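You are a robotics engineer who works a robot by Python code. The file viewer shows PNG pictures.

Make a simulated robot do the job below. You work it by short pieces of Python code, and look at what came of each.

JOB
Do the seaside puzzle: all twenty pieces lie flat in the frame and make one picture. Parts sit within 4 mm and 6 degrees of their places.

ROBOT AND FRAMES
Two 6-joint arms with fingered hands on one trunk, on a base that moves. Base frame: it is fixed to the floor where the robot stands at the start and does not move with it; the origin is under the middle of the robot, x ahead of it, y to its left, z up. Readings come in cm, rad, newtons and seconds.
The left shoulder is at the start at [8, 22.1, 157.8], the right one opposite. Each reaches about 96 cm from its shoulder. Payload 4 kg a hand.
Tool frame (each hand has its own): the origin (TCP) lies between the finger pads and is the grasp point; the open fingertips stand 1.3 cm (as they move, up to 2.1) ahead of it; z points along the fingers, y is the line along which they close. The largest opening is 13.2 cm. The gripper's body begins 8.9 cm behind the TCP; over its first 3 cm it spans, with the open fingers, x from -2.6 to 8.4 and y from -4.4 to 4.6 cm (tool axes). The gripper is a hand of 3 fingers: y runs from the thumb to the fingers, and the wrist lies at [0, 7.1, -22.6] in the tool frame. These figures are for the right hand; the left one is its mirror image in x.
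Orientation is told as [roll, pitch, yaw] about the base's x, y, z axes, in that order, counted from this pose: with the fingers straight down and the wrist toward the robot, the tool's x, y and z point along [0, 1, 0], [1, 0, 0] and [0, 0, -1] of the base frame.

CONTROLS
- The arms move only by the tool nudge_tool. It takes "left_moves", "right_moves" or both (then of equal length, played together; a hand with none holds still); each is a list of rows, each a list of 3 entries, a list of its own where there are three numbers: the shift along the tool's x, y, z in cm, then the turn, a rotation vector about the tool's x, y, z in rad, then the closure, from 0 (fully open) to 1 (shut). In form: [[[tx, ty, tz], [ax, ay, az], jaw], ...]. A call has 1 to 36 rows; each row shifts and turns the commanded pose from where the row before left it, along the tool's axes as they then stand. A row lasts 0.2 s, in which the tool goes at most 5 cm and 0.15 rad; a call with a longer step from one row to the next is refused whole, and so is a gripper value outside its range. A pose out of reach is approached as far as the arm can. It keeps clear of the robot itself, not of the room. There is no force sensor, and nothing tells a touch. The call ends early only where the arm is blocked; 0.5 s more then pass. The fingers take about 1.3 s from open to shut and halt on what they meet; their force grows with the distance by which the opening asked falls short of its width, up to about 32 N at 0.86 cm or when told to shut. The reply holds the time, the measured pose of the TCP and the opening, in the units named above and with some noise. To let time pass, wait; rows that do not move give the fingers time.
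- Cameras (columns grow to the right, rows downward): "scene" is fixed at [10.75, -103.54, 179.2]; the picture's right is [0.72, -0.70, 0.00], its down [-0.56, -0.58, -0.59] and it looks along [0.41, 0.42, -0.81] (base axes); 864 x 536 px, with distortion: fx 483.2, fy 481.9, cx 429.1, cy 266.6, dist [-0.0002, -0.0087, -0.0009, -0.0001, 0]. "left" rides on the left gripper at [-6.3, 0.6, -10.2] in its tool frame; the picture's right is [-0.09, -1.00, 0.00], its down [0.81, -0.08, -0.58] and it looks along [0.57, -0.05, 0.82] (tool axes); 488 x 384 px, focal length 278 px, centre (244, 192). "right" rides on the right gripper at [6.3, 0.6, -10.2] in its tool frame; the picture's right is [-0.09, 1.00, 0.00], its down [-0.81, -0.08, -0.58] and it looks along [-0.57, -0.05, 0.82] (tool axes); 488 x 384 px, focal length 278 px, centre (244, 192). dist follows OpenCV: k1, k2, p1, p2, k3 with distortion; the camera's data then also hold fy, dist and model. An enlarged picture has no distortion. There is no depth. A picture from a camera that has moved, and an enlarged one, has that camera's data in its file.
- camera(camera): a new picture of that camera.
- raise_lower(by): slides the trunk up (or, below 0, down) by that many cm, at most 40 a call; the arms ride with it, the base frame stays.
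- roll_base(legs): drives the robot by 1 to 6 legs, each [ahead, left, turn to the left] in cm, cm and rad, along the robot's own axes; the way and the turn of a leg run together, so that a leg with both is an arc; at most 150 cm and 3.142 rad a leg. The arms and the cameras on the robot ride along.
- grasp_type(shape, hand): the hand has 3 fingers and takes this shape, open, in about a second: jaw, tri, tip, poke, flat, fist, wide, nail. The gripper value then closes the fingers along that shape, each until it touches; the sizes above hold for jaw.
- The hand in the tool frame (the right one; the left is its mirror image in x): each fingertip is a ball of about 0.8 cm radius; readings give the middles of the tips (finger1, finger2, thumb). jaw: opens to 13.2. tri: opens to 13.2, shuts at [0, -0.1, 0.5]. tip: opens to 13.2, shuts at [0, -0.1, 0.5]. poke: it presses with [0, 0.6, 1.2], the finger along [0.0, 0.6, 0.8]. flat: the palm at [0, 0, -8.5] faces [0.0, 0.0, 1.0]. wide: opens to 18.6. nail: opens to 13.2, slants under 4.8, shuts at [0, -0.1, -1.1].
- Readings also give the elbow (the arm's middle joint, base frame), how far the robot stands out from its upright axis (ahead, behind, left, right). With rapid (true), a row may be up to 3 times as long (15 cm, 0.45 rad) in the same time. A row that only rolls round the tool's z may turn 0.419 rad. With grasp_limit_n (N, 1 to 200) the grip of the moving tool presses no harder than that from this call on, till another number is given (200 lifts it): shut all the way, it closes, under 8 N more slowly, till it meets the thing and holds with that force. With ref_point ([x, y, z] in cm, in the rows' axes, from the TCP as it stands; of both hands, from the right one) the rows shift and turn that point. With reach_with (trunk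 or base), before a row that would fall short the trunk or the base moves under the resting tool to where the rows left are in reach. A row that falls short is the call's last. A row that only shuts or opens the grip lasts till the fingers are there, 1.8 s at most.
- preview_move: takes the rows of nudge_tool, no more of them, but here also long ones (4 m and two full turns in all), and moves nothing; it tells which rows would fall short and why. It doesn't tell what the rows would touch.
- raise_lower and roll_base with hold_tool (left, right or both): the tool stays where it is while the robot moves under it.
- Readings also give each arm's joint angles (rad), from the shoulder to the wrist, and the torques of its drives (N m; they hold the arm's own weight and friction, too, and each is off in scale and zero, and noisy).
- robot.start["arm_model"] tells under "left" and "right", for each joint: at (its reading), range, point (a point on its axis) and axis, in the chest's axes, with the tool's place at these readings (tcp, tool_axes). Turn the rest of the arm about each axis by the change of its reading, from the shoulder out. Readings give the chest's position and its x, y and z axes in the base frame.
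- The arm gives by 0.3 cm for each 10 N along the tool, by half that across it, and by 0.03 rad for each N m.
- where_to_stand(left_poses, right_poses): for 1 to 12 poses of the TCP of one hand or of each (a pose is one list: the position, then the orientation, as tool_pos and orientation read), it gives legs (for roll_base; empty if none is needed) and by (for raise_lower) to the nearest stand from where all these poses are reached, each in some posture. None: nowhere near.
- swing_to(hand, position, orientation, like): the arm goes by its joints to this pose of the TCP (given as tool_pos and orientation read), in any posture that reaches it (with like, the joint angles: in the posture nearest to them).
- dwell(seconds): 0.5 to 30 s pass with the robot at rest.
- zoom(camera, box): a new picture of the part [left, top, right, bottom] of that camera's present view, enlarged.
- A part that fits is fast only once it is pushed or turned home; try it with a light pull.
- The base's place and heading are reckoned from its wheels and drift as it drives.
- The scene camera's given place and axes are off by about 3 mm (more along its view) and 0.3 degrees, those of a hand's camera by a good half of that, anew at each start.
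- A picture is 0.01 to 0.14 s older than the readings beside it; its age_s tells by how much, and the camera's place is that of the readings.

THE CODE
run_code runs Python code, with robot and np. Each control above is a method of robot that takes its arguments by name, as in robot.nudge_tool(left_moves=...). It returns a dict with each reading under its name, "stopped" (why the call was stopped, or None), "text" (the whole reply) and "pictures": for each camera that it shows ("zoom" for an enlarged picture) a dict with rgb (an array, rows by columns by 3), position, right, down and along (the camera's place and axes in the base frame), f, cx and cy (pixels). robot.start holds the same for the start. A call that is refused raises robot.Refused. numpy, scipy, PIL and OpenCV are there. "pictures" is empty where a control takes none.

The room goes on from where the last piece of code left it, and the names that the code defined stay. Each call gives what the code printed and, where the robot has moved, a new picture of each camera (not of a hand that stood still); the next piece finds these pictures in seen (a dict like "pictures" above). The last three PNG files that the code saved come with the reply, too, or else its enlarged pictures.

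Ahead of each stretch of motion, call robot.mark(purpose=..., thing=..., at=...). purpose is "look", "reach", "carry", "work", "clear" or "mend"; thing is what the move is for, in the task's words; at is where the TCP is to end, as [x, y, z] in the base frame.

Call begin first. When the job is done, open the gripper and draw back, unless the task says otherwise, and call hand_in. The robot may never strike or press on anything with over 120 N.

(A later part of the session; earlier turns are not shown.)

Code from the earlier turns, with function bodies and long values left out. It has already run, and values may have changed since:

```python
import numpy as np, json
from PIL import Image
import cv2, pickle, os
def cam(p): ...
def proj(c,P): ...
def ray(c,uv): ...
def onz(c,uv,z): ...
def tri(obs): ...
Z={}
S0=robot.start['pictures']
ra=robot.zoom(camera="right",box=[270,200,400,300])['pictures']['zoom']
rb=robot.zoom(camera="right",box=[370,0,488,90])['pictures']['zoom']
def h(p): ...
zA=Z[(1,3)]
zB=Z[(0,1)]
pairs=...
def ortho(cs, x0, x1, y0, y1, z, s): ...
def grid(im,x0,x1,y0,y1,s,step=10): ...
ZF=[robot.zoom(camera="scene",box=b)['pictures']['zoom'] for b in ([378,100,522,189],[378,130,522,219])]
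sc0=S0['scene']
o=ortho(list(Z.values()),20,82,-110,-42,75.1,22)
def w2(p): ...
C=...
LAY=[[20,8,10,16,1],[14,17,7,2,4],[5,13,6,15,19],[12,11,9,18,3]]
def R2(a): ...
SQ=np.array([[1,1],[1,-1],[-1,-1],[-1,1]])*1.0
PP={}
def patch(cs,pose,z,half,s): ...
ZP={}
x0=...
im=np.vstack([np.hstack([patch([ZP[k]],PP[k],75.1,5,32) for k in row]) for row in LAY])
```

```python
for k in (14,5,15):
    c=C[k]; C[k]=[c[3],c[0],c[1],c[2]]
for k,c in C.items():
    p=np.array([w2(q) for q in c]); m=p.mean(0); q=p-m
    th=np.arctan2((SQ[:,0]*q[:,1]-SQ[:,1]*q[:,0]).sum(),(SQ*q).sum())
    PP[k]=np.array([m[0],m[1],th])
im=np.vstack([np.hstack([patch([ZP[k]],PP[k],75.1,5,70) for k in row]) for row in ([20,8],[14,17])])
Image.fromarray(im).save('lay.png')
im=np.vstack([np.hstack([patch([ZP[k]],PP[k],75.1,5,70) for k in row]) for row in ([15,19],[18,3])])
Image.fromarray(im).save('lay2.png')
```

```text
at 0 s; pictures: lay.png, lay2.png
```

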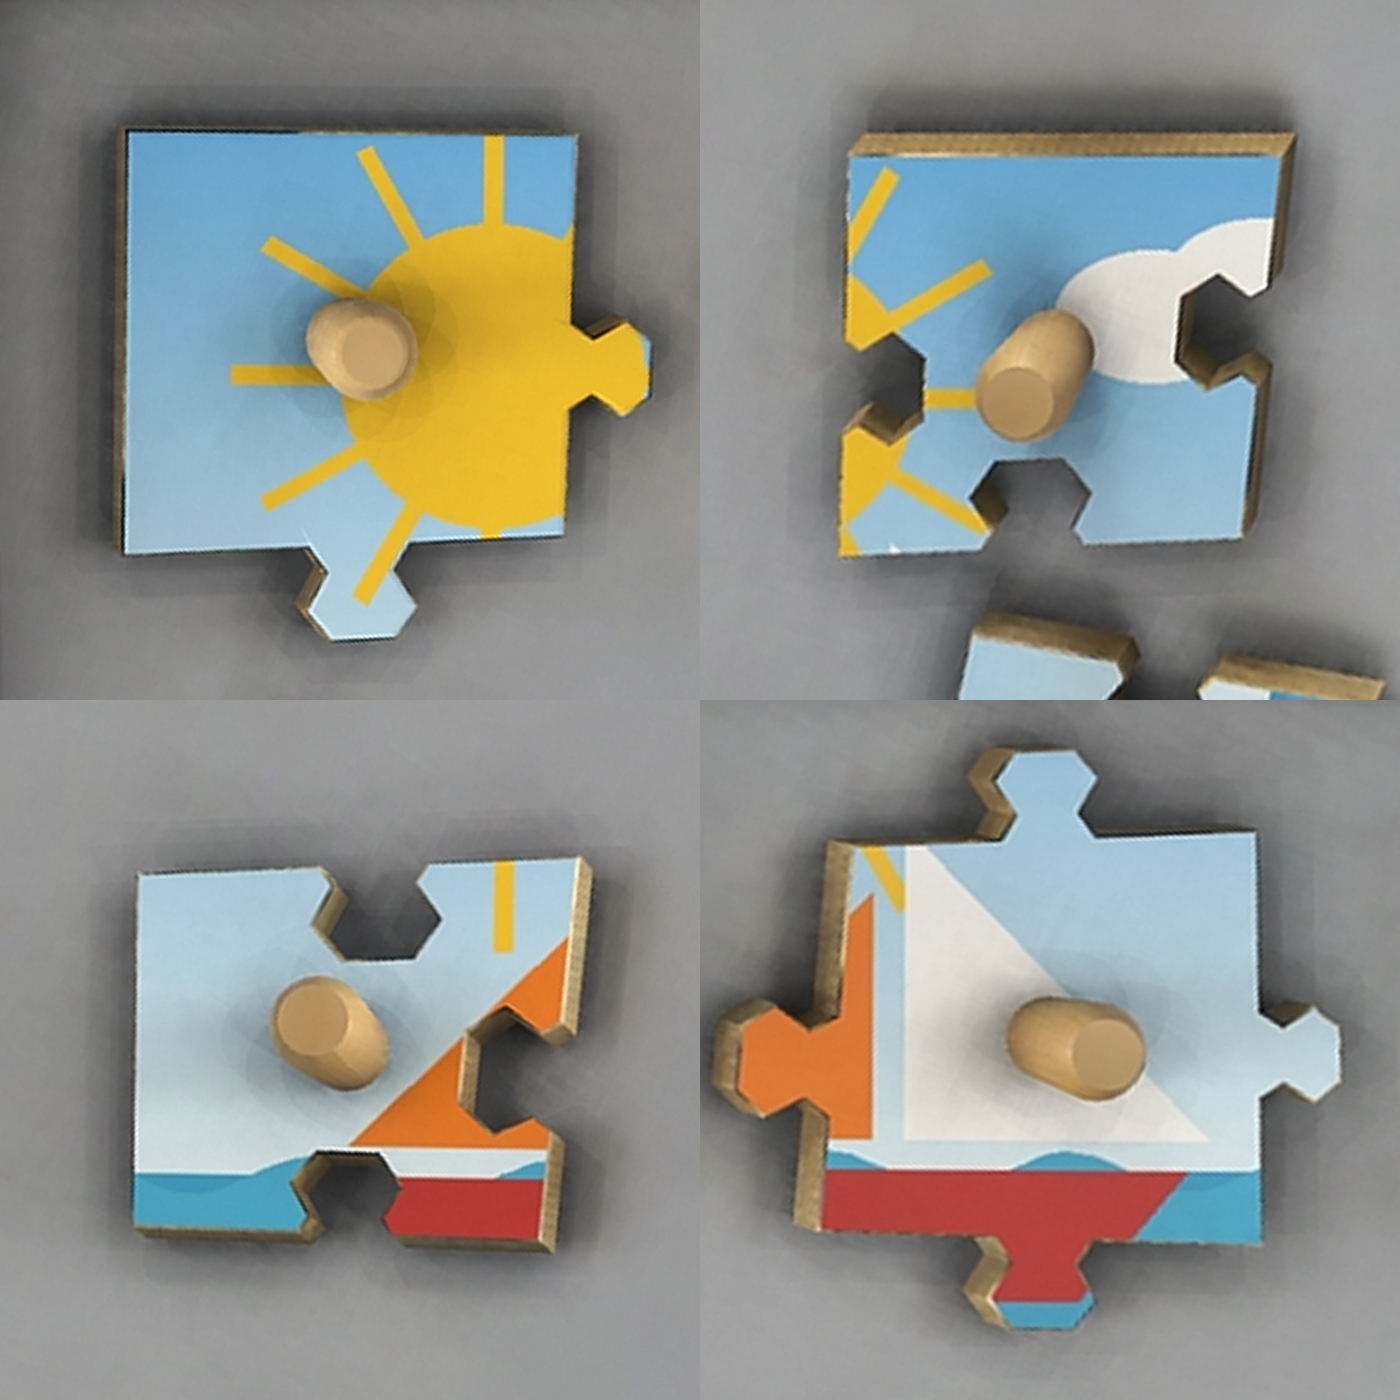

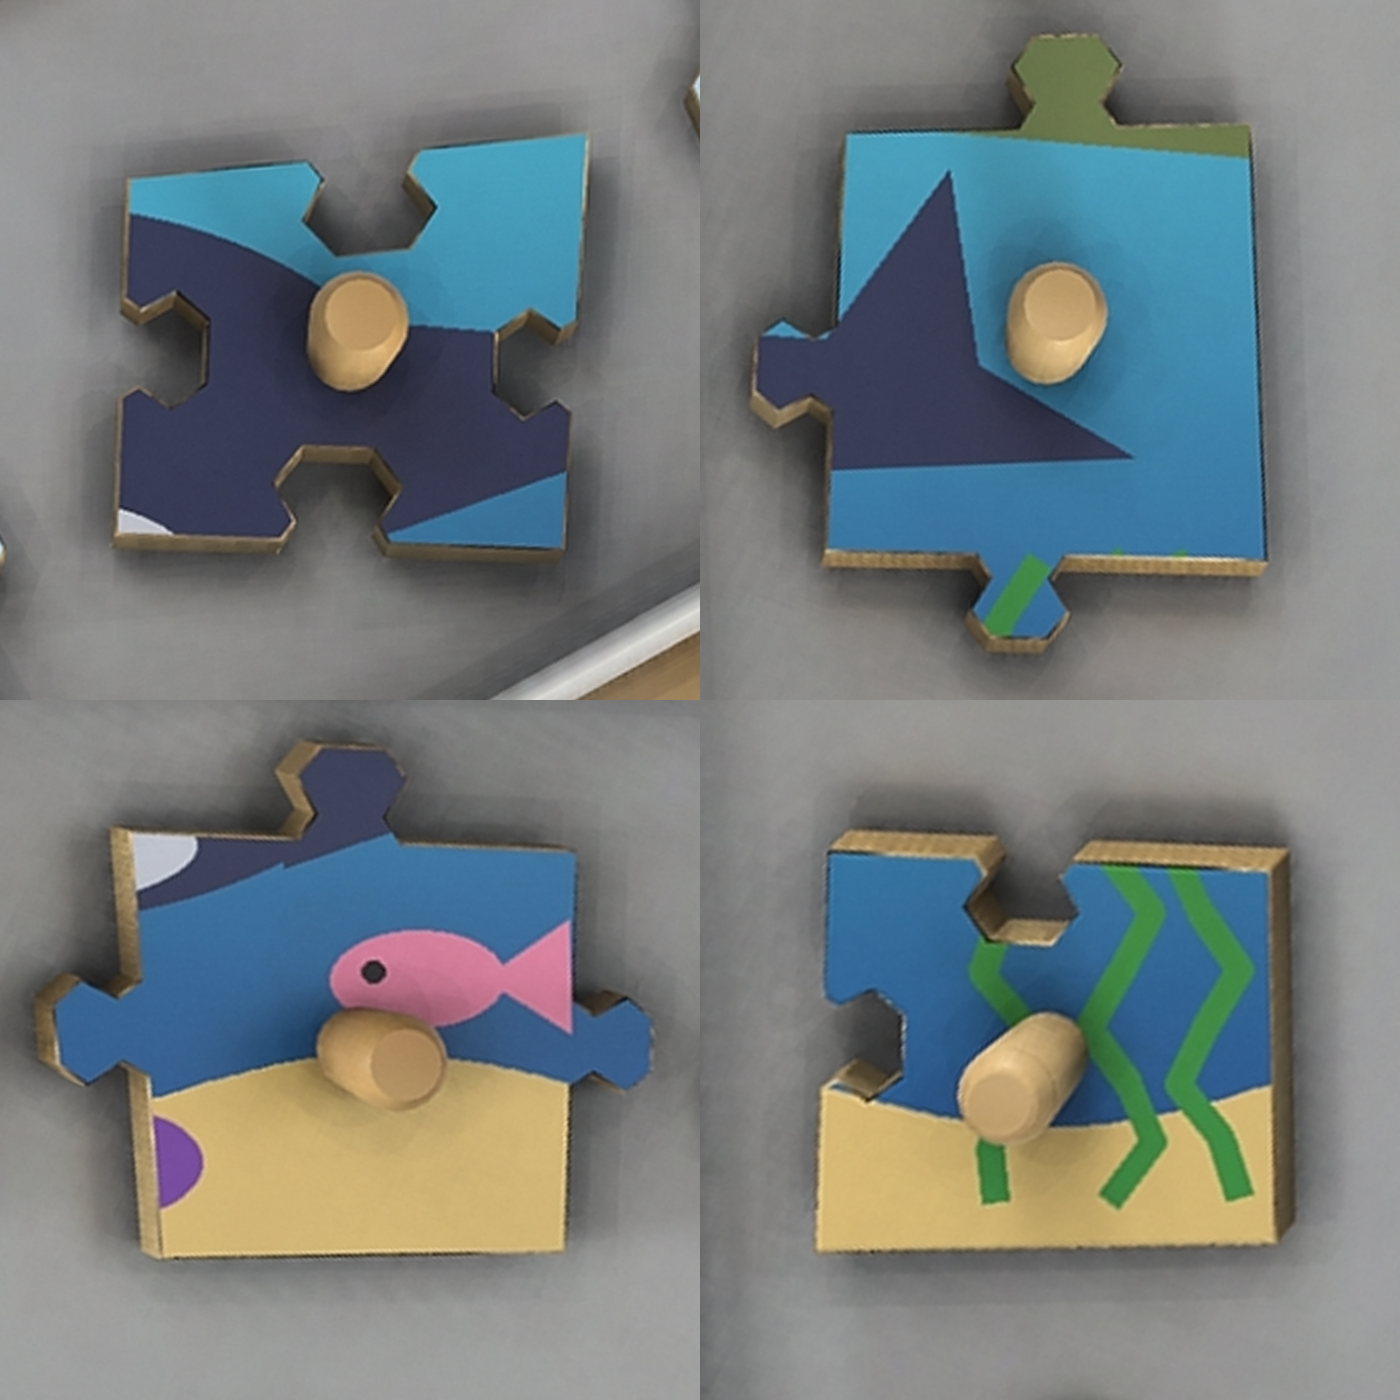

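```python
zb=robot.zoom(camera="scene",box=[100,280,420,490])['pictures']['zoom']
zn=robot.zoom(camera="scene",box=[230,50,450,210])['pictures']['zoom']
zw=robot.zoom(camera="scene",box=[440,120,760,400])['pictures']['zoom']
```

```text
at 0 s; pictures: 040_zoom.png, 041_zoom.png, 042_zoom.png
```

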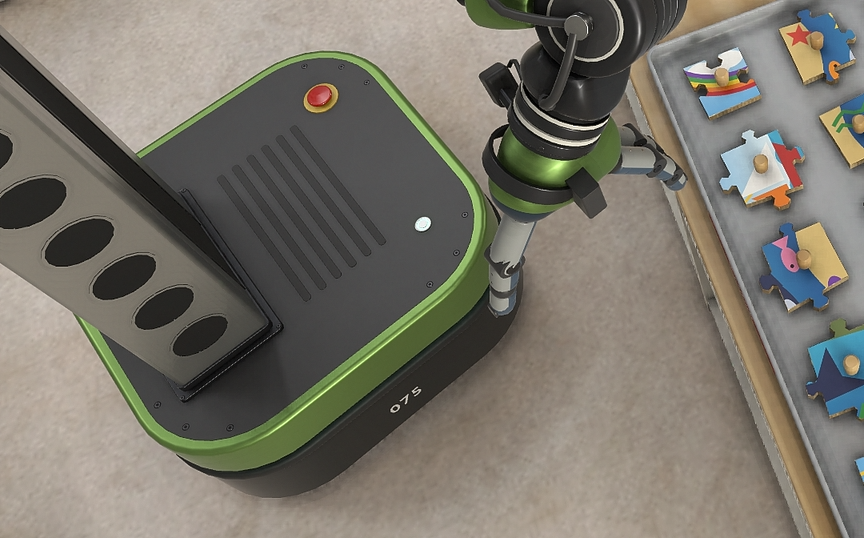

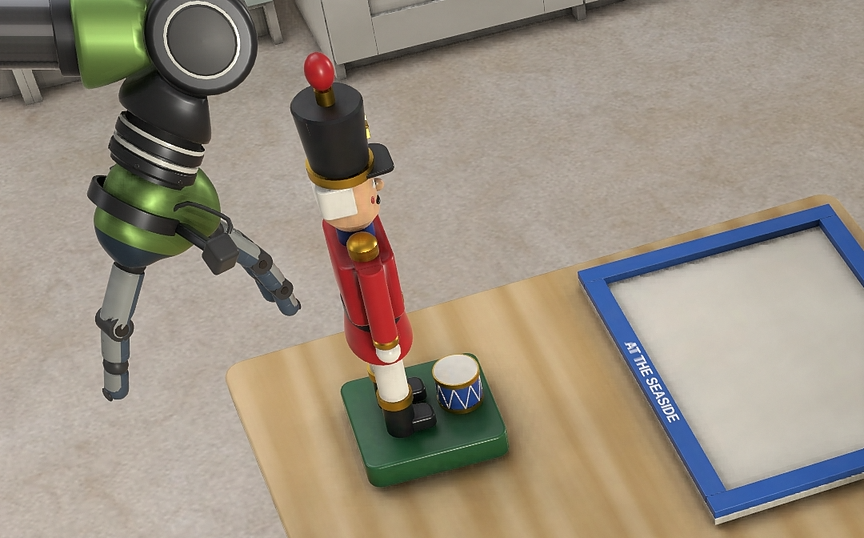

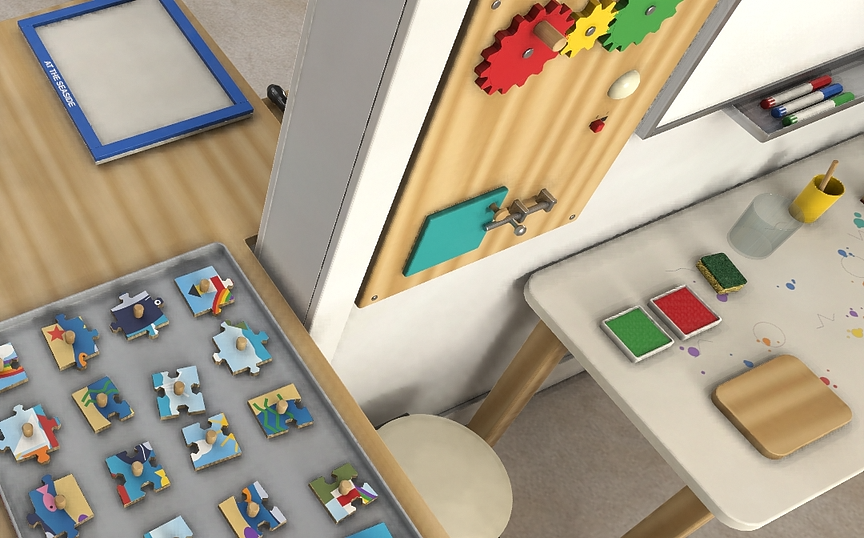

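```python
TH=np.radians(-20.0)
def ab(P): 
    P=np.asarray(P,float); return np.concatenate([P[...,:2]@R2(TH),P[...,2:]],-1)
L0=S0['left']
def t3(p): return (np.array(p)+.5)/3-.5
P,e=tri([(zb,(319,95)),(L0,t3((1066,331)))]); print('estop',P.round(1),e)
P,e=tri([(zb,(423,224)),(L0,t3((1173,0)))]); print('led',P.round(1),e)
zt=P[2]
for p in [(330,52),(380,70),(470,180),(486,215),(470,275),(255,438),(200,449),(150,432),(85,320),(140,153),(280,60)]:
    print(p,onz(zb,p,zt-0.5).round(1))
print('floor', [onz(zb,p,2).round(1) for p in [(290,497),(335,478),(500,345),(521,300),(240,490)]])
# table
P,e=tri([(zn,(228,371)),(L0,t3((505,617)))]); print('table corner',P.round(1),ab(P).round(1),e)
P,e=tri([(zn,(344,385)),(L0,t3((315,372)))]); print('nut base corner',P.round(1),ab(P).round(1),e)
print('nut feet',ab(onz(zn,(397,420),76.5)).round(1), onz(zn,(397,420),76.5).round(1))
for z in (100,104,108,112): print(z,ab(onz(zn,(318,55),z)).round(1))
print('notch',[ab(onz(zw,p,74)).round(1) for p in [(246,238),(257,255),(308,335),(440,530),(283,122)]])
print('wall floor',[ab(onz(zw,p,0)).round(1) for p in [(440,420),(585,372)]])
print('tray',[ab(onz(sc0,p,75.5)).round(1) for p in [(338,302),(490,246),(608,424),(434,510)]])
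print('table',[ab(onz(sc0,p,74)).round(1) for p in [(279,159),(460,110),(625,425),(425,527),(338,310)]])
for k in PP: print(k,ab(PP[k][:2]).round(1))
```

```text
estop [15.9 12.9 27.3] [array([-0.5, -0.1]), array([-0.1, -0.2])]
led [ 15.6 -13.   25.6] [array([-3.5, -0.1]), array([-1.2, -1.4])]
(330, 52) [20.9 20.  25.1]
(380, 70) [24.6 12.1 25.1]
(470, 180) [ 24.1 -12.   25.1]
(486, 215) [ 22.8 -17.9  25.1]
(470, 275) [ 16.5 -23.6  25.1]
(255, 438) [-13.9 -22.9  25.1]
(200, 449) [-19.2 -19.5  25.1]
(150, 432) [-22.7 -13.4  25.1]
(85, 320) [-22.4   5.7  25.1]
(140, 153) [-6.7 23.6 25.1]
(280, 60) [14.9 23.9 25.1]
floor [array([-17.9, -21.3,   2. ]), array([-12.2, -23.4,   2. ]), array([ 14.5, -23.7,   2. ]), array([ 20.6, -20.2,   2. ]), array([-22.3, -15.7,   2. ])]
table corner [57.8 13.6 75.1] [49.7 32.6 75.1] [array([-3.4,  0.1]), array([-2. , -1.2])]
nut base corner [63.3  2.  77.1] [58.8 23.5 77.1] [array([-2.7,  2.8]), array([-3.9,  0.1])]
nut feet [62.3 18.  76.5] [64.7 -4.4 76.5]
100 [ 65.7  38.6 100. ]
104 [ 64.7  31.9 104. ]
108 [ 63.7  25.2 108. ]
112 [ 62.6  18.6 112. ]
notch [array([ 98.6, -25.6,  74. ]), array([ 98.5, -28.9,  74. ]), array([ 98. , -43.6,  74. ]), array([ 97.9, -73.3,  74. ]), array([115.7,  -7.1,  74. ])]
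wall floor [array([149.5, -38.8,   0. ]), array([186.3, -42.2,   0. ])]
tray [array([ 50.7, -25.8,  75.5]), array([ 94.2, -25.6,  75.5]), array([ 94.1, -79. ,  75.5]), array([ 53.1, -79. ,  75.5])]
table [array([50.1, 34.4, 74. ]), array([114.3,  33.5,  74. ]), array([ 98.1, -80.5,  74. ]), array([ 50.4, -80.8,  74. ]), array([ 50.1, -27.1,  74. ])]
20 [ 58.4 -73.1]
8 [ 78.3 -52.4]
10 [ 78.3 -73.1]
16 [ 58.  -32.1]
1 [ 88.2 -31.8]
14 [ 68.3 -62.8]
17 [ 58.2 -42.2]
7 [ 77.8 -44.7]
2 [ 88.3 -42.1]
4 [ 89.7 -64.7]
5 [ 88.5 -72.9]
13 [ 68.3 -52.5]
6 [ 78.1 -31.9]
15 [ 68.3 -73.3]
19 [ 58.2 -63. ]
12 [ 68.1 -42.2]
11 [ 68.1 -32. ]
9 [ 78.4 -62.7]
18 [ 58.2 -52.7]
3 [ 88.3 -52.4]
at 0 s; pictures: none, as the robot has not moved
```

```python
def ortho_ab(cs,a0,a1,b0,b1,z,s):
    H=int((a1-a0)*s);W=int((b1-b0)*s)
    A=a1-(np.arange(H)+.5)/s; B=b1-(np.arange(W)+.5)/s
    AB=np.stack(np.broadcast_arrays(A[:,None],B[None,:]),-1)
    P=np.concatenate([AB@R2(TH).T,np.full((H,W,1),float(z))],-1)
    out=np.zeros((H,W,3),np.uint8); best=np.zeros((H,W))
    for c in cs:
        uv=proj(c,P); hh,ww=c['rgb'].shape[:2]
        m=np.minimum(np.minimum(uv[...,0],ww-1-uv[...,0]),np.minimum(uv[...,1],hh-1-uv[...,1]))
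        m=np.where((P-c['position'])@c['along']>0.3*np.linalg.norm(P-c['position'],axis=-1),m,-1)
        sc=np.where(m>0,m+c['f']*10,0)
        im=cv2.remap(c['rgb'],uv[...,0].astype(np.float32),uv[...,1].astype(np.float32),cv2.INTER_CUBIC)
        k=sc>best; out[k]=im[k]; best[k]=sc[k]
    return out
o=ortho_ab([sc0],-120,140,-160,140,0,4)
Image.fromarray(grid(o,-120,140,-160,140,4,20)).save('o.png')
o=ortho_ab([S0['right']],-120,140,-200,100,0,4)
Image.fromarray(grid(o,-120,140,-200,100,4,20)).save('o2.png')
zq=robot.zoom(camera="scene",box=[0,340,300,536])['pictures']['zoom']
Image.fromarray(zq['rgb']).save('z.png')
```

```text
at 0 s; pictures: o.png, o2.png, z.png
```

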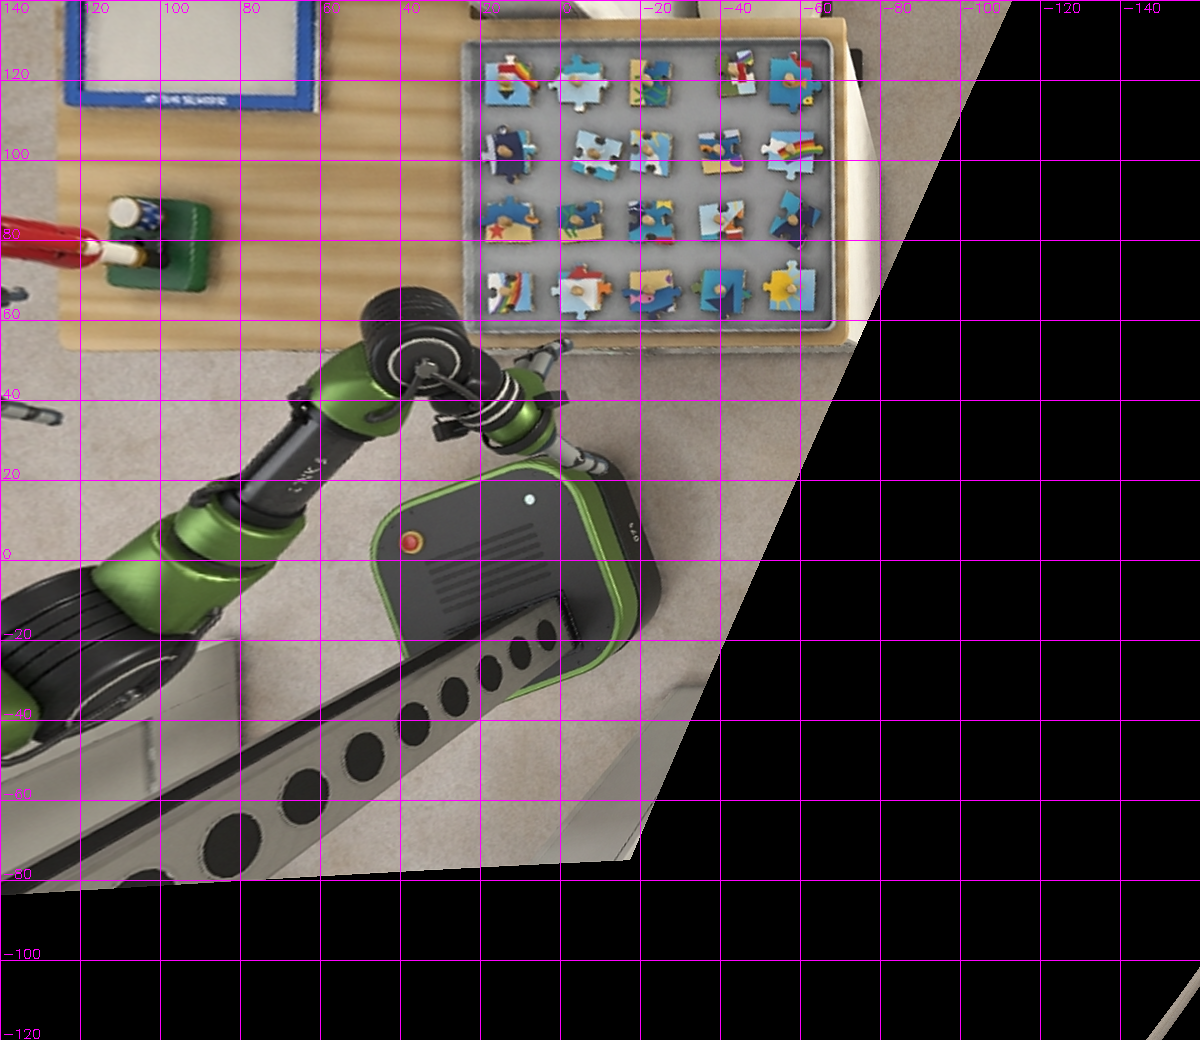

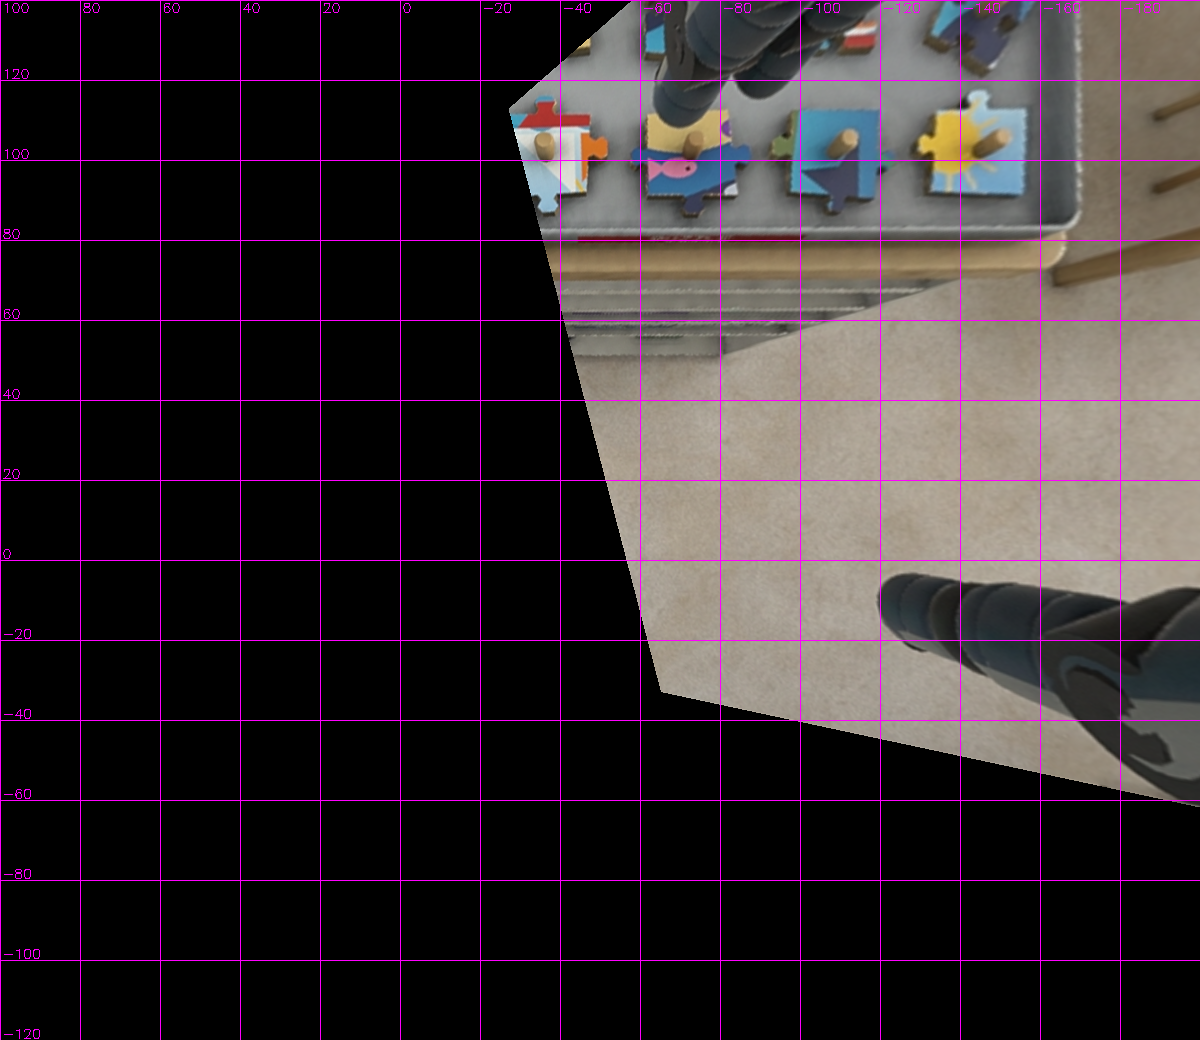

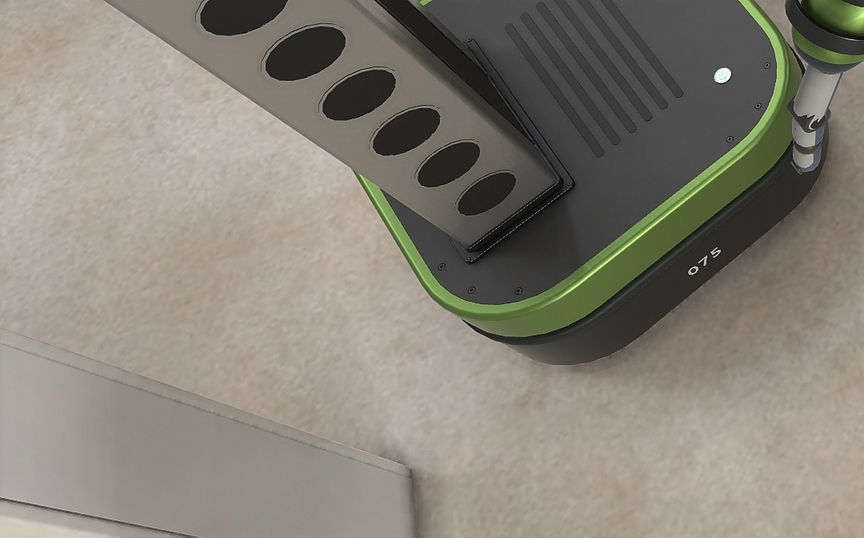

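```python
import time
from scipy.spatial.transform import Rotation as Rot
AM=robot.start['arm_model']['left']
def rv(v): return Rot.from_rotvec(v).as_matrix()
def fk_raw(q,AM=AM):
    R=np.eye(3);t=np.zeros(3);pts=[];axs=[]
    for i in range(7):
        p=np.array(AM['point'][i]);a=np.array(AM['axis'][i])
        pts.append(R@p+t); axs.append(R@a)
        if np.linalg.norm(a)>0:
            Ri=rv(a/np.linalg.norm(a)*(q[i]-AM['at'][i])); t=t+R@(p-Ri@p); R=R@Ri
    return R@np.array(AM['tcp'])+t, R@np.array(AM['tool_axes']).T, np.array(pts), np.array(axs)
p,Rt,pts,axs=fk_raw(np.zeros(7))
print(p.round(2));print(Rt.round(3));print(pts.round(2));print(axs.round(3))
```

```text
[ 16.98  22.19 -93.52]
[[-0.     0.765  0.644]
 [ 1.     0.001 -0.001]
 [-0.002  0.644 -0.765]]
[[ 7.660e+00  2.236e+01  1.035e+01]
 [ 7.680e+00  2.234e+01 -1.000e-02]
 [ 7.710e+00  2.232e+01 -1.125e+01]
 [ 1.156e+01  2.228e+01 -3.750e+01]
 [ 7.790e+00  2.226e+01 -4.845e+01]
 [ 7.840e+00  2.222e+01 -7.170e+01]
 [ 7.860e+00  2.221e+01 -7.870e+01]]
[[-0.002  0.002  1.   ]
 [-0.    -1.     0.002]
 [ 0.     0.     0.   ]
 [-0.    -1.     0.002]
 [-0.002  0.002  1.   ]
 [ 0.    -1.     0.002]
 [-0.002  0.002  1.   ]]
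at 0 s; pictures: none, as the robot has not moved
```

```python
def Rz(a): c,s=np.cos(a),np.sin(a); return np.array([[c,-s,0],[s,c,0],[0,0,1.]])
def Ry(a): c,s=np.cos(a),np.sin(a); return np.array([[c,0,s],[0,1,0],[-s,0,c]])
RD=np.array([[0,1,0],[1,0,0],[0,0,-1.]])
al=np.arctan2(0.644,0.765)
R0T=np.array([[0,1,0],[np.cos(al),0,np.sin(al)],[np.sin(al),0,-np.cos(al)]]).T
WT=np.array([0,7.05,-22.57])
U1=np.array([3.8,0,-37.5]);U2=np.array([-3.8,0,-34.2])
L1=np.linalg.norm(U1);L2=np.linalg.norm(U2);o1=np.arctan2(3.8,37.5);o2=np.arctan2(3.8,34.2)
LIM=np.array([[-1.8675,1.8675],[-1.152,2.164],[-9,9],[0.035,2.566],[-2.862,2.862],[-2.007,2.007],[-3.002,3.002]])
def shoulder(st): # st = x,y,heading,z
    return np.array([st[0],st[1],st[3]])+Rz(st[2])@np.array([8,22.1,0])
def ik(st,p,R,br=-1):
    S=shoulder(st); W=p+R@WT; d=Rz(-st[2])@(W-S)
    q1=np.arctan2(d[1],d[0]); r=np.hypot(d[0],d[1]); D=np.linalg.norm(d)
    cb=(D*D-L1*L1-L2*L2)/(2*L1*L2)
    if abs(cb)>1: return None
    bend=np.arccos(cb); q4=bend+o1+o2
    q2=np.arctan2(r,-d[2])-np.arctan2(L2*np.sin(bend),L1+L2*np.cos(bend))-o1
    M=(Rz(st[2]+q1)@Ry(-(q2+q4))).T@R@R0T.T   # Rz(q5)Ry(-q6)Rz(q7)
    b=np.arccos(np.clip(M[2,2],-1,1))*(-br); sb=np.sin(b)
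    q5=np.arctan2(M[1,2]/sb,M[0,2]/sb); q7=np.arctan2(M[2,1]/sb,-M[2,0]/sb)
    return np.array([q1,q2,0,q4,q5,-b,q7])
def fk(st,q):
    S=shoulder(st); A=Rz(st[2]+q[0]); E=S+A@Ry(-q[1])@U1; B=A@Ry(-(q[1]+q[3])); W=E+B@U2
    R=B@Rz(q[4])@Ry(-q[5])@Rz(q[6])@R0T
    return W-R@WT,R,S,E,W
def margin(q): 
    return -9 if q is None else min((q-LIM[:,0]).min(),(LIM[:,1]-q).min())
print(ik([0,0,0,157.85],np.array([48.98,-3.9,94.67]),RD).round(3))
def xy(a,b): return R2(TH)@np.array([a,b])
SLOT={}
for i,row in enumerate(LAY):
    for j,k in enumerate(row): SLOT[k]=np.r_[xy(108.3-6.05*i,28.2-6.35*j),TH-0.005]
NUT=np.r_[xy(62.5,18.2)]
def segd(P,A,B):
    t=np.clip((P-A)@(B-A)/((B-A)@(B-A)),0,1); return np.linalg.norm(P-A-t*(B-A))
def clear(st,q):
    p,R,S,E,W=fk(st,q)
    sph=[(S+(E-S)*t,7.5 if t<.3 else 5.5) for t in np.linspace(0,1,7)]+[(E,7)]+[(E+(W-E)*t,5) for t in np.linspace(0,1,7)]+[(W,7)]
    sph+=[(p+R@np.array(v),r) for v,r in [((0,2.5,-17),4.5),((0,0,-12),5.2),((-6.5,.6,-11),2.5),((0,0,-6),4),((0,0,-1),3.5)]]
    Pp=np.array([s[0] for s in sph]); r=np.array([s[1] for s in sph]); A=ab(Pp)
    dn=np.hypot(np.hypot(A[:,0]-62.5,A[:,1]-18.2),np.maximum(A[:,2]-108,0))-4.5-r
    dw=np.hypot(np.maximum(98.5-A[:,0],0),np.maximum(np.maximum(A[:,1]+27,-44-A[:,1]),0))-r
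    dt=(np.hypot(np.maximum(50-A[:,0],0),np.maximum(A[:,2]-77,0))-r)[:16]
    return dn.min(),dw.min(),dt.min()
def wrap(a): return (a+np.pi)%(2*np.pi)-np.pi
def options(st,k,zp=75.6,zs=None,mm=0.06):
    out=[]
    for psi in np.radians(np.arange(-180,180,5)):   # yaw at the place
        ok=[]
        for pos,y in ((SLOT[k],psi),(PP[k],psi-SLOT[k][2]+PP[k][2])):
            best=None
            for z in (zs or [st[3]]):
                s=[st[0],st[1],st[2],z]
                q=ik(s,np.array([pos[0],pos[1],zp]),Rz(y)@RD)
                if q is None or margin(q)<mm or q[3]<0.55: continue
                q2=ik(s,np.array([pos[0],pos[1],zp+5]),Rz(y)@RD)
                if margin(q2)<mm or min(clear(s,q))<2.5: continue
                best=q;break
            if best is None: break
            ok.append(best)
        if len(ok)==2: out.append((int(round(np.degrees(psi))),ok[0],ok[1]))
    return out
def stand(phi,bs,z,gap=2.5):
    f=np.radians(phi); sup=14.5*(abs(np.cos(f))+abs(np.sin(f)))+10
    off=R2(f)@np.array([8,22.1]); a=50-gap-sup; b=bs-off[1]
    return [*xy(a,b),f+TH,z]
def rng(o):
    v=[x[0] for x in o]; s=[];
    for x in v:
        if s and x-s[-1][1]==5: s[-1][1]=x
        else: s.append([x,x])
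    return s
for phi,bs,z in [(-70,-10,124),(-70,-10,118),(-75,-5,124)]:
    st=stand(phi,bs,z); print(phi,bs,z,ab(shoulder(st)).round(1))
    for row in LAY:
        for k in row:
            o=options(st,k); print('  ',k,rng([x for x in o if x[1][6]>0 and x[2][6]>0]),rng([x for x in o if x[1][6]<0 and x[2][6]<0]),'mixed',rng([x for x in o if x[1][6]*x[2][6]<0]))
```

```text
[-0.496  0.51   0.     0.885  0.345 -2.008  0.544]
-70 -10 124 [ 42.4 -10.  124. ]
   20 [] [] mixed []
   8 [] [] mixed []
   10 [] [] mixed []
   16 [[130, 160]] [[-135, -120]] mixed []
   1 [] [] mixed []
   14 [] [] mixed []
   17 [] [] mixed [[-155, -100]]
   7 [[90, 115]] [[-165, -150]] mixed [[145, 170]]
   2 [] [] mixed [[-80, -75]]
   4 [] [[-155, -140]] mixed []
   5 [] [] mixed []
   13 [] [[-65, -65]] mixed [[-155, -95]]
   6 [[140, 170]] [[-135, -80]] mixed [[-160, -160]]
   15 [] [] mixed [[90, 95]]
   19 [] [] mixed [[85, 85]]
   12 [] [] mixed []
   11 [] [] mixed []
   9 [] [[-160, -160]] mixed [[150, 175]]
   18 [] [] mixed [[-165, -105]]
   3 [[160, 160]] [[-140, -105]] mixed [[-170, -165]]
-70 -10 118 [ 42.4 -10.  118. ]
   20 [] [] mixed []
   8 [] [] mixed []
   10 [] [] mixed [[115, 150]]
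   16 [] [] mixed []
   1 [] [] mixed []
   14 [] [] mixed []
   17 [] [] mixed []
   7 [] [] mixed []
   2 [] [] mixed []
   4 [[145, 160]] [[-155, -115]] mixed []
   5 [] [] mixed []
   13 [] [] mixed []
   6 [] [] mixed []
   15 [] [] mixed [[100, 115]]
   19 [] [] mixed []
   12 [] [] mixed []
   11 [] [] mixed []
   9 [] [] mixed []
   18 [] [] mixed []
   3 [] [] mixed []
-75 -5 124 [ 43.2  -5.  124. ]
   20 [] [] mixed []
   8 [] [[-145, -130]] mixed []
   10 [] [] mixed []
   16 [[120, 160]] [[-160, -110]] mixed []
   1 [] [] mixed []
   14 [] [] mixed []
   17 [] [] mixed [[-160, -105]]
   7 [] [[-170, -150]] mixed [[140, 165]]
   2 [] [] mixed []
   4 [] [] mixed []
   5 [] [] mixed []
   13 [] [] mixed [[-160, -100]]
   6 [[130, 170]] [[-140, -90]] mixed []
   15 [] [] mixed []
   19 [] [] mixed [[85, 95]]
   12 [] [] mixed []
   11 [] [] mixed []
   9 [] [] mixed [[165, 165]]
   18 [] [] mixed [[-170, -110]]
   3 [] [[-140, -115]] mixed [[-175, -165]]
at 0 s; pictures: none, as the robot has not moved
```

```python
ZS=np.arange(106,152,2.0)
YS=np.radians(np.arange(-180,180,5))
def feas(st,pos,yaws,zp=75.6,mm=0.08,q4min=0.6,cl=2.5):
    F=np.zeros((len(yaws),len(ZS)),int)
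    for i,y in enumerate(yaws):
        R=Rz(y)@RD
        for j,z in enumerate(ZS):
            s=[st[0],st[1],st[2],z]
            q=ik(s,np.array([pos[0],pos[1],zp]),R)
            if q is None or q[3]<q4min or margin(q)<mm: continue
            if margin(ik(s,np.array([pos[0],pos[1],zp+4]),R))<mm*.5 or min(clear(s,q))<cl: continue
            F[i,j]=np.sign(q[6])
    return F
def analyse(st):
    res={}
    for k in SLOT:
        res[k]=(feas(st,SLOT[k],YS),feas(st,PP[k],YS-SLOT[k][2]+PP[k][2]))
    return res
def summ(res):
    for row in LAY:
        for k in row:
            A,B=res[k]; line=f'{k:3d}'
            for sg in (1,-1):
                ok=[i for i in range(len(YS)) if (A[i]==sg).any() and (B[i]==sg).any()]
                if not ok: line+=' | '+'-'*44; continue
                gap=[max(0,ZS[B[i]==sg].min()-ZS[A[i]==sg].max(),ZS[A[i]==sg].min()-ZS[B[i]==sg].max()) for i in ok]
                i=ok[int(np.argmin(gap))]
                line+=f' | {str(rng([(int(round(np.degrees(YS[m]))),) for m in ok])):22s} pl {ZS[A[i]==sg].min():.0f}-{ZS[A[i]==sg].max():.0f} pk {ZS[B[i]==sg].min():.0f}-{ZS[B[i]==sg].max():.0f}'
            print(line)
t0=time.time()
for phi,bs in [(-75,-12),(-80,-2)]:
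    st=stand(phi,bs,0); print(phi,bs,ab(shoulder(st)).round(1)); summ(analyse(st))
print(time.time()-t0)
```

```text
-75 -12 [ 43.2 -12.    0. ]
 20 | -------------------------------------------- | --------------------------------------------
  8 | -------------------------------------------- | [[-150, -115]]         pl 106-118 pk 122-150
 10 | -------------------------------------------- | --------------------------------------------
 16 | [[80, 170]]            pl 106-126 pk 126-150 | [[-160, -85]]          pl 110-130 pk 126-150
  1 | -------------------------------------------- | --------------------------------------------
 14 | -------------------------------------------- | --------------------------------------------
 17 | -------------------------------------------- | [[-80, -70]]           pl 108-110 pk 120-150
  7 | -------------------------------------------- | [[-165, -90]]          pl 126-138 pk 124-150
  2 | -------------------------------------------- | --------------------------------------------
  4 | [[110, 165]]           pl 116-140 pk 106-116 | [[-155, -80]]          pl 118-142 pk 112-128
  5 | -------------------------------------------- | --------------------------------------------
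 13 | -------------------------------------------- | [[-70, -60]]           pl 120-126 pk 124-150
  6 | -------------------------------------------- | [[-135, -60]]          pl 118-142 pk 128-150
 15 | -------------------------------------------- | --------------------------------------------
 19 | -------------------------------------------- | --------------------------------------------
 12 | -------------------------------------------- | --------------------------------------------
 11 | -------------------------------------------- | --------------------------------------------
  9 | -------------------------------------------- | --------------------------------------------
 18 | [[165, 175]]           pl 124-150 pk 136-150 | [[-85, -45]]           pl 126-146 pk 144-150
  3 | [[160, 170]]           pl 124-150 pk 116-140 | [[-140, -50]]          pl 124-150 pk 130-144
-80 -2 [43.9 -2.   0. ]
 20 | -------------------------------------------- | --------------------------------------------
  8 | -------------------------------------------- | [[-155, -80]]          pl 110-130 pk 118-142
 10 | -------------------------------------------- | --------------------------------------------
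 16 | [[65, 160]]            pl 110-130 pk 126-150 | [[-170, -85]]          pl 114-136 pk 120-150
  1 | -------------------------------------------- | --------------------------------------------
 14 | -------------------------------------------- | --------------------------------------------
 17 | -------------------------------------------- | [[-85, -70]]           pl 118-126 pk 124-150
  7 | -------------------------------------------- | [[-175, -115]]         pl 136-142 pk 120-146
  2 | -------------------------------------------- | --------------------------------------------
  4 | -------------------------------------------- | --------------------------------------------
  5 | -------------------------------------------- | --------------------------------------------
 13 | -------------------------------------------- | --------------------------------------------
  6 | [[150, 170]]           pl 148-148 pk 124-150 | [[-150, -55]]          pl 122-148 pk 146-150
 15 | -------------------------------------------- | --------------------------------------------
 19 | -------------------------------------------- | --------------------------------------------
 12 | -------------------------------------------- | --------------------------------------------
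 11 | -------------------------------------------- | [[-135, -100]]         pl 150-150 pk 144-150
  9 | -------------------------------------------- | --------------------------------------------
 18 | [[135, 165]]           pl 124-150 pk 138-138 | [[-90, -45]]           pl 132-148 pk 144-150
  3 | [[160, 160]]           pl 150-150 pk 110-130 | [[-145, -55]]          pl 124-150 pk 116-134
15.743064165115356
at 0 s; pictures: none, as the robot has not moved
```

```python
def RzV(a):
    c,s=np.cos(a),np.sin(a);z=np.zeros_like(a);o=np.ones_like(a)
    return np.stack([np.stack([c,-s,z],-1),np.stack([s,c,z],-1),np.stack([z,z,o],-1)],-2)
def RyV(a):
    c,s=np.cos(a),np.sin(a);z=np.zeros_like(a);o=np.ones_like(a)
    return np.stack([np.stack([c,z,s],-1),np.stack([z,o,z],-1),np.stack([-s,z,c],-1)],-2)
def ikV(st,pos,yaws,zs,zp):
    Y,Zs=np.meshgrid(yaws,zs,indexing='ij'); R=RzV(Y)@RD; p=np.array([pos[0],pos[1],zp])
    S=shoulder([st[0],st[1],st[2],0])+Zs[...,None]*np.array([0,0,1.])
    W=p+R@WT; d=(W-S)@Rz(st[2]); q1=np.arctan2(d[...,1],d[...,0]); r=np.hypot(d[...,0],d[...,1]); D=np.linalg.norm(d,axis=-1)
    cb=(D*D-L1*L1-L2*L2)/(2*L1*L2); bend=np.arccos(np.clip(cb,-1,1)); q4=bend+o1+o2
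    q2=np.arctan2(r,-d[...,2])-np.arctan2(L2*np.sin(bend),L1+L2*np.cos(bend))-o1
    A=RzV(st[2]+q1); M=np.swapaxes(A@RyV(-(q2+q4)),-1,-2)@R@R0T.T
    b=np.arccos(np.clip(M[...,2,2],-1,1)); q5=np.arctan2(M[...,1,2],M[...,0,2]); q7=np.arctan2(M[...,2,1],-M[...,2,0])
    q=np.stack([q1,q2,0*q1,q4,q5,-b,q7],-1)
    mg=np.minimum((q-LIM[:,0]).min(-1),(LIM[:,1]-q).min(-1))
    E=S+A@RyV(-q2)@U1
    sph=[(S+(E-S)*t,7.5 if t<.3 else 5.5) for t in np.linspace(0,1,7)]+[(E,7)]+[(E+(W-E)*t,5) for t in np.linspace(0,1,7)]+[(W,7)]
    sph+=[(p+R@np.array(v),r) for v,r in [((0,2.5,-17),4.5),((0,0,-12),5.2),((-6.5,.6,-11),2.5),((0,0,-6),4),((0,0,-1),3.5)]]
    Pp=np.stack([s[0] for s in sph],-2); r=np.array([s[1] for s in sph]); A=ab(Pp)
    dn=np.hypot(np.hypot(A[...,0]-62.5,A[...,1]-18.2),np.maximum(A[...,2]-108,0))-4.5-r
    dw=np.hypot(np.maximum(98.5-A[...,0],0),np.maximum(np.maximum(A[...,1]+27,-44-A[...,1]),0))-r
    dt=(np.hypot(np.maximum(50-A[...,0],0),np.maximum(A[...,2]-77,0))-r)[...,:16]
    return q,mg,np.minimum(np.minimum(dn.min(-1),dw.min(-1)),dt.min(-1))
def feas(st,pos,yaws,zp=75.6,mm=0.07,q4min=0.6,cl=2.0):
    q,mg,c=ikV(st,pos,yaws,ZS,zp); q2,mg2,c2=ikV(st,pos,yaws,ZS,zp+4)
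    return np.where((q[...,3]>q4min)&(mg>mm)&(mg2>mm/2)&(c>cl),np.sign(q[...,6]),0).astype(int)
ORD=[k for row in LAY for k in row]
def code(A,B):
    same=(A*B>0).any()
    ss=any(((A==sg).any(1)&(B==sg).any(1)).any() for sg in (1,-1))
    mixz=(A*B<0).any(); mix=((A!=0).any(1)&(B!=0).any(1)).any()
    return 'S' if same else 's' if ss else 'M' if mixz else 'm' if mix else '.'
t0=time.time(); RES={}
print('          ',' '.join(f'{k:2d}' for k in ORD))
for phi in (-45,-55,-62,-68,-80,-90):
    for bs in (-38,-30,-22,-16,-10,-4,4):
        st=stand(phi,bs,0); RES[phi,bs]=analyse(st)
        print(f'{phi:4d} {bs:4d} ',' '.join(f'{code(*RES[phi,bs][k]):>2s}' for k in ORD))
print(time.time()-t0)
```

```text
20  8 10 16  1 14 17  7  2  4  5 13  6 15 19 12 11  9 18  3
 -45  -38   .  .  .  .  .  .  .  .  .  s  .  .  .  m  m  .  .  s  s  S
 -45  -30   .  .  .  .  .  .  .  .  .  S  .  .  s  m  m  .  S  S  S  S
 -45  -22   .  .  .  s  .  .  .  s  .  S  M  s  S  M  M  s  S  S  S  S
 -45  -16   .  .  S  s  .  .  s  S  m  S  .  s  S  M  M  s  S  S  S  S
 -45  -10   .  s  M  S  .  .  s  S  m  S  .  S  S  M  M  s  S  s  S  S
 -45   -4   .  s  .  S  .  .  M  S  M  .  .  S  S  .  M  .  S  m  S  S
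 -45    4   .  .  .  S  .  .  .  .  M  .  .  .  .  .  m  .  .  .  S  s
 -55  -38   .  .  .  .  .  .  .  .  .  s  .  .  .  m  m  .  .  s  s  S
 -55  -30   .  .  .  .  .  .  .  s  .  S  .  s  S  M  m  s  S  S  S  S
 -55  -22   .  .  .  s  .  .  s  S  m  S  M  s  S  M  M  s  S  S  S  S
 -55  -16   .  .  S  s  .  s  s  S  m  S  .  S  S  M  M  s  S  S  S  S
 -55  -10   .  s  M  S  m  .  s  S  M  S  .  S  S  M  M  s  S  S  S  S
 -55   -4   M  S  .  S  m  .  s  S  M  .  .  S  S  m  M  .  S  m  S  S
 -55    4   .  .  .  S  .  .  .  .  M  .  .  .  S  .  m  .  .  .  S  s
 -62  -38   .  .  .  .  .  .  .  .  .  S  .  .  .  m  m  .  .  .  s  S
 -62  -30   .  .  .  .  .  .  .  s  .  S  .  m  S  m  m  .  s  s  S  S
 -62  -22   .  .  s  s  .  .  s  S  m  S  .  s  S  M  M  s  S  S  S  S
 -62  -16   .  s  S  S  .  s  s  S  m  S  .  S  S  M  M  s  S  S  S  S
 -62  -10   .  s  M  S  m  s  s  S  M  S  .  S  S  M  M  s  S  S  S  S
 -62   -4   M  S  .  S  m  .  s  S  M  .  .  S  S  m  M  .  S  m  S  S
 -62    4   .  .  .  S  m  .  .  .  M  .  .  .  S  .  m  .  .  .  S  s
 -68  -38   .  .  .  .  .  .  .  .  .  s  .  .  .  .  m  .  .  .  .  S
 -68  -30   .  .  .  s  .  .  .  s  .  S  .  .  s  m  M  .  .  .  S  S
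 -68  -22   .  .  s  s  .  .  m  S  m  S  .  M  S  M  M  .  .  S  S  S
 -68  -16   .  s  S  S  m  s  s  S  M  S  .  s  S  M  M  .  S  S  S  S
 -68  -10   S  S  M  S  m  s  s  S  M  S  .  S  S  M  M  s  S  S  S  S
 -68   -4   M  S  .  S  m  .  s  S  M  s  .  S  S  m  M  .  S  s  S  S
 -68    4   .  .  .  S  m  .  .  s  M  .  .  .  S  .  m  .  s  .  S  S
 -80  -38   .  .  .  .  .  .  .  .  .  .  .  .  .  .  .  .  .  .  .  .
 -80  -30   .  .  .  .  .  .  .  .  .  .  .  .  .  .  .  .  .  .  .  .
 -80  -22   .  .  .  s  m  .  .  .  M  S  .  .  .  .  M  .  .  .  .  S
 -80  -16   .  .  .  S  m  .  .  s  M  S  .  .  .  M  M  .  .  .  S  S
 -80  -10   .  S  m  S  m  .  s  S  M  S  .  .  S  m  M  .  .  .  S  S
 -80   -4   M  S  S  S  m  .  S  S  M  s  .  S  S  m  M  .  S  s  S  S
 -80    4   .  .  .  S  m  .  .  s  M  .  .  .  S  .  m  .  s  .  S  S
 -90  -38   .  .  .  .  .  .  .  .  .  .  .  .  .  .  .  .  .  .  .  .
 -90  -30   .  .  .  .  .  .  .  .  .  .  .  .  .  .  .  .  .  .  .  .
 -90  -22   .  .  .  .  .  .  .  .  .  .  .  .  .  .  .  .  .  .  .  .
 -90  -16   .  .  .  .  m  .  .  .  .  S  .  .  .  .  M  .  .  .  .  .
 -90  -10   .  .  .  S  m  .  .  .  M  S  .  .  .  .  M  .  .  .  .  S
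 -90   -4   .  .  .  S  M  .  .  S  M  s  .  .  .  .  M  .  .  .  S  S
 -90    4   .  S  .  S  m  .  .  s  M  .  .  .  S  .  m  .  .  .  S  S
23.871355533599854
at 0 s; pictures: none, as the robot has not moved
```

```python
from scipy.optimize import least_squares
from scipy.ndimage import map_coordinates, gaussian_filter1d
POS={k:(i,j) for i,row in enumerate(LAY) for j,k in enumerate(row)}
EDG=[((i,j),(i,j+1)) for i in range(1,4) for j in range(5)]+[((i,j),(i+1,j)) for i in range(4) for j in range(1,5)]
EI={e:n for n,e in enumerate(EDG)}
def unpack(x):
    Wd,Ht,g=x[0:3]; tp=x[3:10]; N=np.zeros((5,6,2)); n=10
    for i in range(5):
        for j in range(6):
            N[i,j]=[Ht/2-Ht*i/4,Wd/2-Wd*j/5]
            if 0<i<4: N[i,j,0]+=x[n]; n+=1
            if 0<j<5: N[i,j,1]+=x[n]; n+=1
    E=x[n:n+2*len(EDG)].reshape(-1,2); n+=2*len(EDG)
    T=x[n:n+60].reshape(20,3)
    return Wd,Ht,g,tp,N,E,T
def outline(k,g,tp,N,E):
    i,j=POS[k]; cs=[(i,j),(i,j+1),(i+1,j+1),(i+1,j)]; sg=1 if (i+j)%2==0 else -1
    ctr=np.mean([N[c] for c in cs],0); V=[]
    for a,b in zip(cs,cs[1:]+cs[:1]):
        V.append(N[a]); e=(a,b) if (a,b) in EI else (b,a) if (b,a) in EI else None
        if e is None: continue
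        c,s=E[EI[e]]; d=N[b]-N[a]; d=d/np.linalg.norm(d); nn=np.array([-d[1],d[0]])
        m=(N[a]+N[b])/2+(c if e==(a,b) else -c)*d
        if nn@(m-ctr)<0: nn=-nn
        w0,w1,h1,w2,h2,w3,h3=tp*s
        for p,q in [(-w0,0),(-w1,h1),(-w2,h2),(-w3,h3),(w3,h3),(w2,h2),(w1,h1),(w0,0)]: V.append(m+p*d+sg*q*nn)
    V=np.array(V); D=np.roll(V,-1,0)-V; D/=np.linalg.norm(D,axis=1,keepdims=True)
    area=(V[:,0]*np.roll(V[:,1],-1)-V[:,1]*np.roll(V[:,0],-1)).sum()
    Nn=np.stack([D[:,1],-D[:,0]],1)*np.sign(area); Np=np.roll(Nn,1,0)
    V=V-g/2*(Nn+Np)/(1+(Nn*Np).sum(1))[:,None]
    i0=np.array([12.1-6.05*(i+.5),15.9-6.36*(j+.5)])
    return V-i0,Nn,i0
def samples(V,step=0.1,end=0.07):
    si=[];fr=[]
    for m in range(len(V)):
        L=np.linalg.norm(V[(m+1)%len(V)]-V[m]); n=max(1,int((L-2*end)/step))
        for t in (np.arange(n)+.5)/n: si.append(m); fr.append((end+t*(L-2*end))/L)
    return np.array(si),np.array(fr)
def spts(V,si,fr): return V[si]+(np.roll(V,-1,0)[si]-V[si])*fr[:,None]
def samp(img,uv):
    sh=uv.shape[:-1]; u=uv.reshape(-1,2)
    return np.stack([map_coordinates(img[...,c],[u[:,1],u[:,0]],order=1,mode='nearest') for c in range(3)],-1).reshape(*sh,3)
def edge_search(c,P,Nw,rngc,sig,dt=0.0125):
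    t=np.arange(-rngc,rngc+1e-6,dt); Q=P[:,None,:]+t[None,:,None]*Nw[:,None,:]
    if 'fl' not in c: c['fl']=c['rgb'].astype(np.float32)
    col=samp(c['fl'],proj(c,Q)); G=np.linalg.norm(gaussian_filter1d(col,1.6,axis=1,order=1),axis=-1)
    Sx=G*np.exp(-.5*(t/sig)**2); pk=np.zeros_like(G,bool); pk[:,1:-1]=(G[:,1:-1]>=G[:,:-2])&(G[:,1:-1]>=G[:,2:])
    m=np.clip(np.argmax(Sx*pk,1),1,len(t)-2); r=np.arange(len(m))
    a,b,d=G[r,m-1],G[r,m],G[r,m+1]; off=np.clip(.5*(a-d)/np.minimum(a-2*b+d,-1e-6),-1,1)
    return t[m]+off*dt,b
ZT=75.1
x=np.r_[31.8,24.2,0.12,[.72,.58,.31,.84,.85,.49,1.33],np.zeros(18+20),np.tile([0,1.],len(EDG)),np.array([PP[k] for k in ORD]).ravel()]
# stage 1: corners only
def res1(x):
    Wd,Ht,g,tp,N,E,T=unpack(x); r=[]
    for n,k in enumerate(ORD):
        i,j=POS[k]; i0=np.array([12.1-6.05*(i+.5),15.9-6.36*(j+.5)])
        q=np.array([N[i,j],N[i,j+1],N[i+1,j+1],N[i+1,j]])-i0-SQ*0.06
        r.append((q@R2(T[n,2]).T+T[n,:2]-np.array([w2(p) for p in C[k]])).ravel())
    return np.r_[np.concatenate(r),(x[2:10]-x0[2:10]),(x[48:110]-x0[48:110])]
x0=x.copy(); s=least_squares(res1,x,loss='soft_l1',f_scale=0.1); x=s.x; print(x[:3],np.abs(s.fun[:160]).mean(),np.abs(s.fun[:160]).max())
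# stage 2: coarse search of each tab's place and size
Wd,Ht,g,tp,N,E,T=unpack(x); E=E.copy()
GM={}
for k in ORD:
    f=cv2.GaussianBlur(ZP[k]['rgb'].astype(np.float32),(0,0),1.0); GM[k]=f
def score(k,V,Nn,T,segs=None):
    si,fr=samples(V); P=spts(V,si,fr); n=Nn[si]
    def col(o): 
        Q=(P+o*n)@R2(T[2]).T+T[:2]; return samp(GM[k],proj(ZP[k],np.c_[Q,np.full(len(Q),ZT)]))
    return np.minimum(np.linalg.norm(col(.05)-col(-.05),axis=1),50).sum()/len(P)
for e,n in EI.items():
    ks=[k for k in ORD if set(e)<={(POS[k][0]+a,POS[k][1]+b) for a in(0,1) for b in (0,1)}]
    best=(-1,)
    for c_ in np.arange(-.6,.61,.075):
        for s_ in (.85,.92,1,1.08):
            E[n]=c_,s_; v=sum(score(k,*outline(k,g,tp,N,E)[:2],T[ORD.index(k)]) for k in ks)
            if v>best[0]: best=(v,c_,s_)
    E[n]=best[1:]
x[48:110]=E.ravel(); print(E.round(2).tolist())
```

```text
[31.46379929 23.60862351  0.12      ] 0.03518565859858207 0.2557729660699124
[[0.22, 1.08], [-0.15, 1.0], [0.07, 0.92], [-0.0, 0.92], [-0.38, 0.92], [0.15, 0.85], [-0.0, 0.92], [-0.38, 0.85], [0.07, 1.0], [0.22, 1.08], [0.3, 0.85], [0.15, 0.85], [0.15, 1.0], [-0.0, 1.0], [-0.45, 0.85], [0.37, 0.92], [-0.15, 1.0], [-0.38, 1.0], [-0.0, 0.85], [0.45, 1.0], [0.22, 0.85], [-0.08, 0.85], [0.15, 1.08], [0.45, 1.0], [0.45, 0.85], [-0.0, 0.85], [0.3, 0.85], [-0.15, 1.0], [0.07, 0.85], [-0.23, 1.0], [-0.08, 0.85]]
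at 0 s; pictures: none, as the robot has not moved
```

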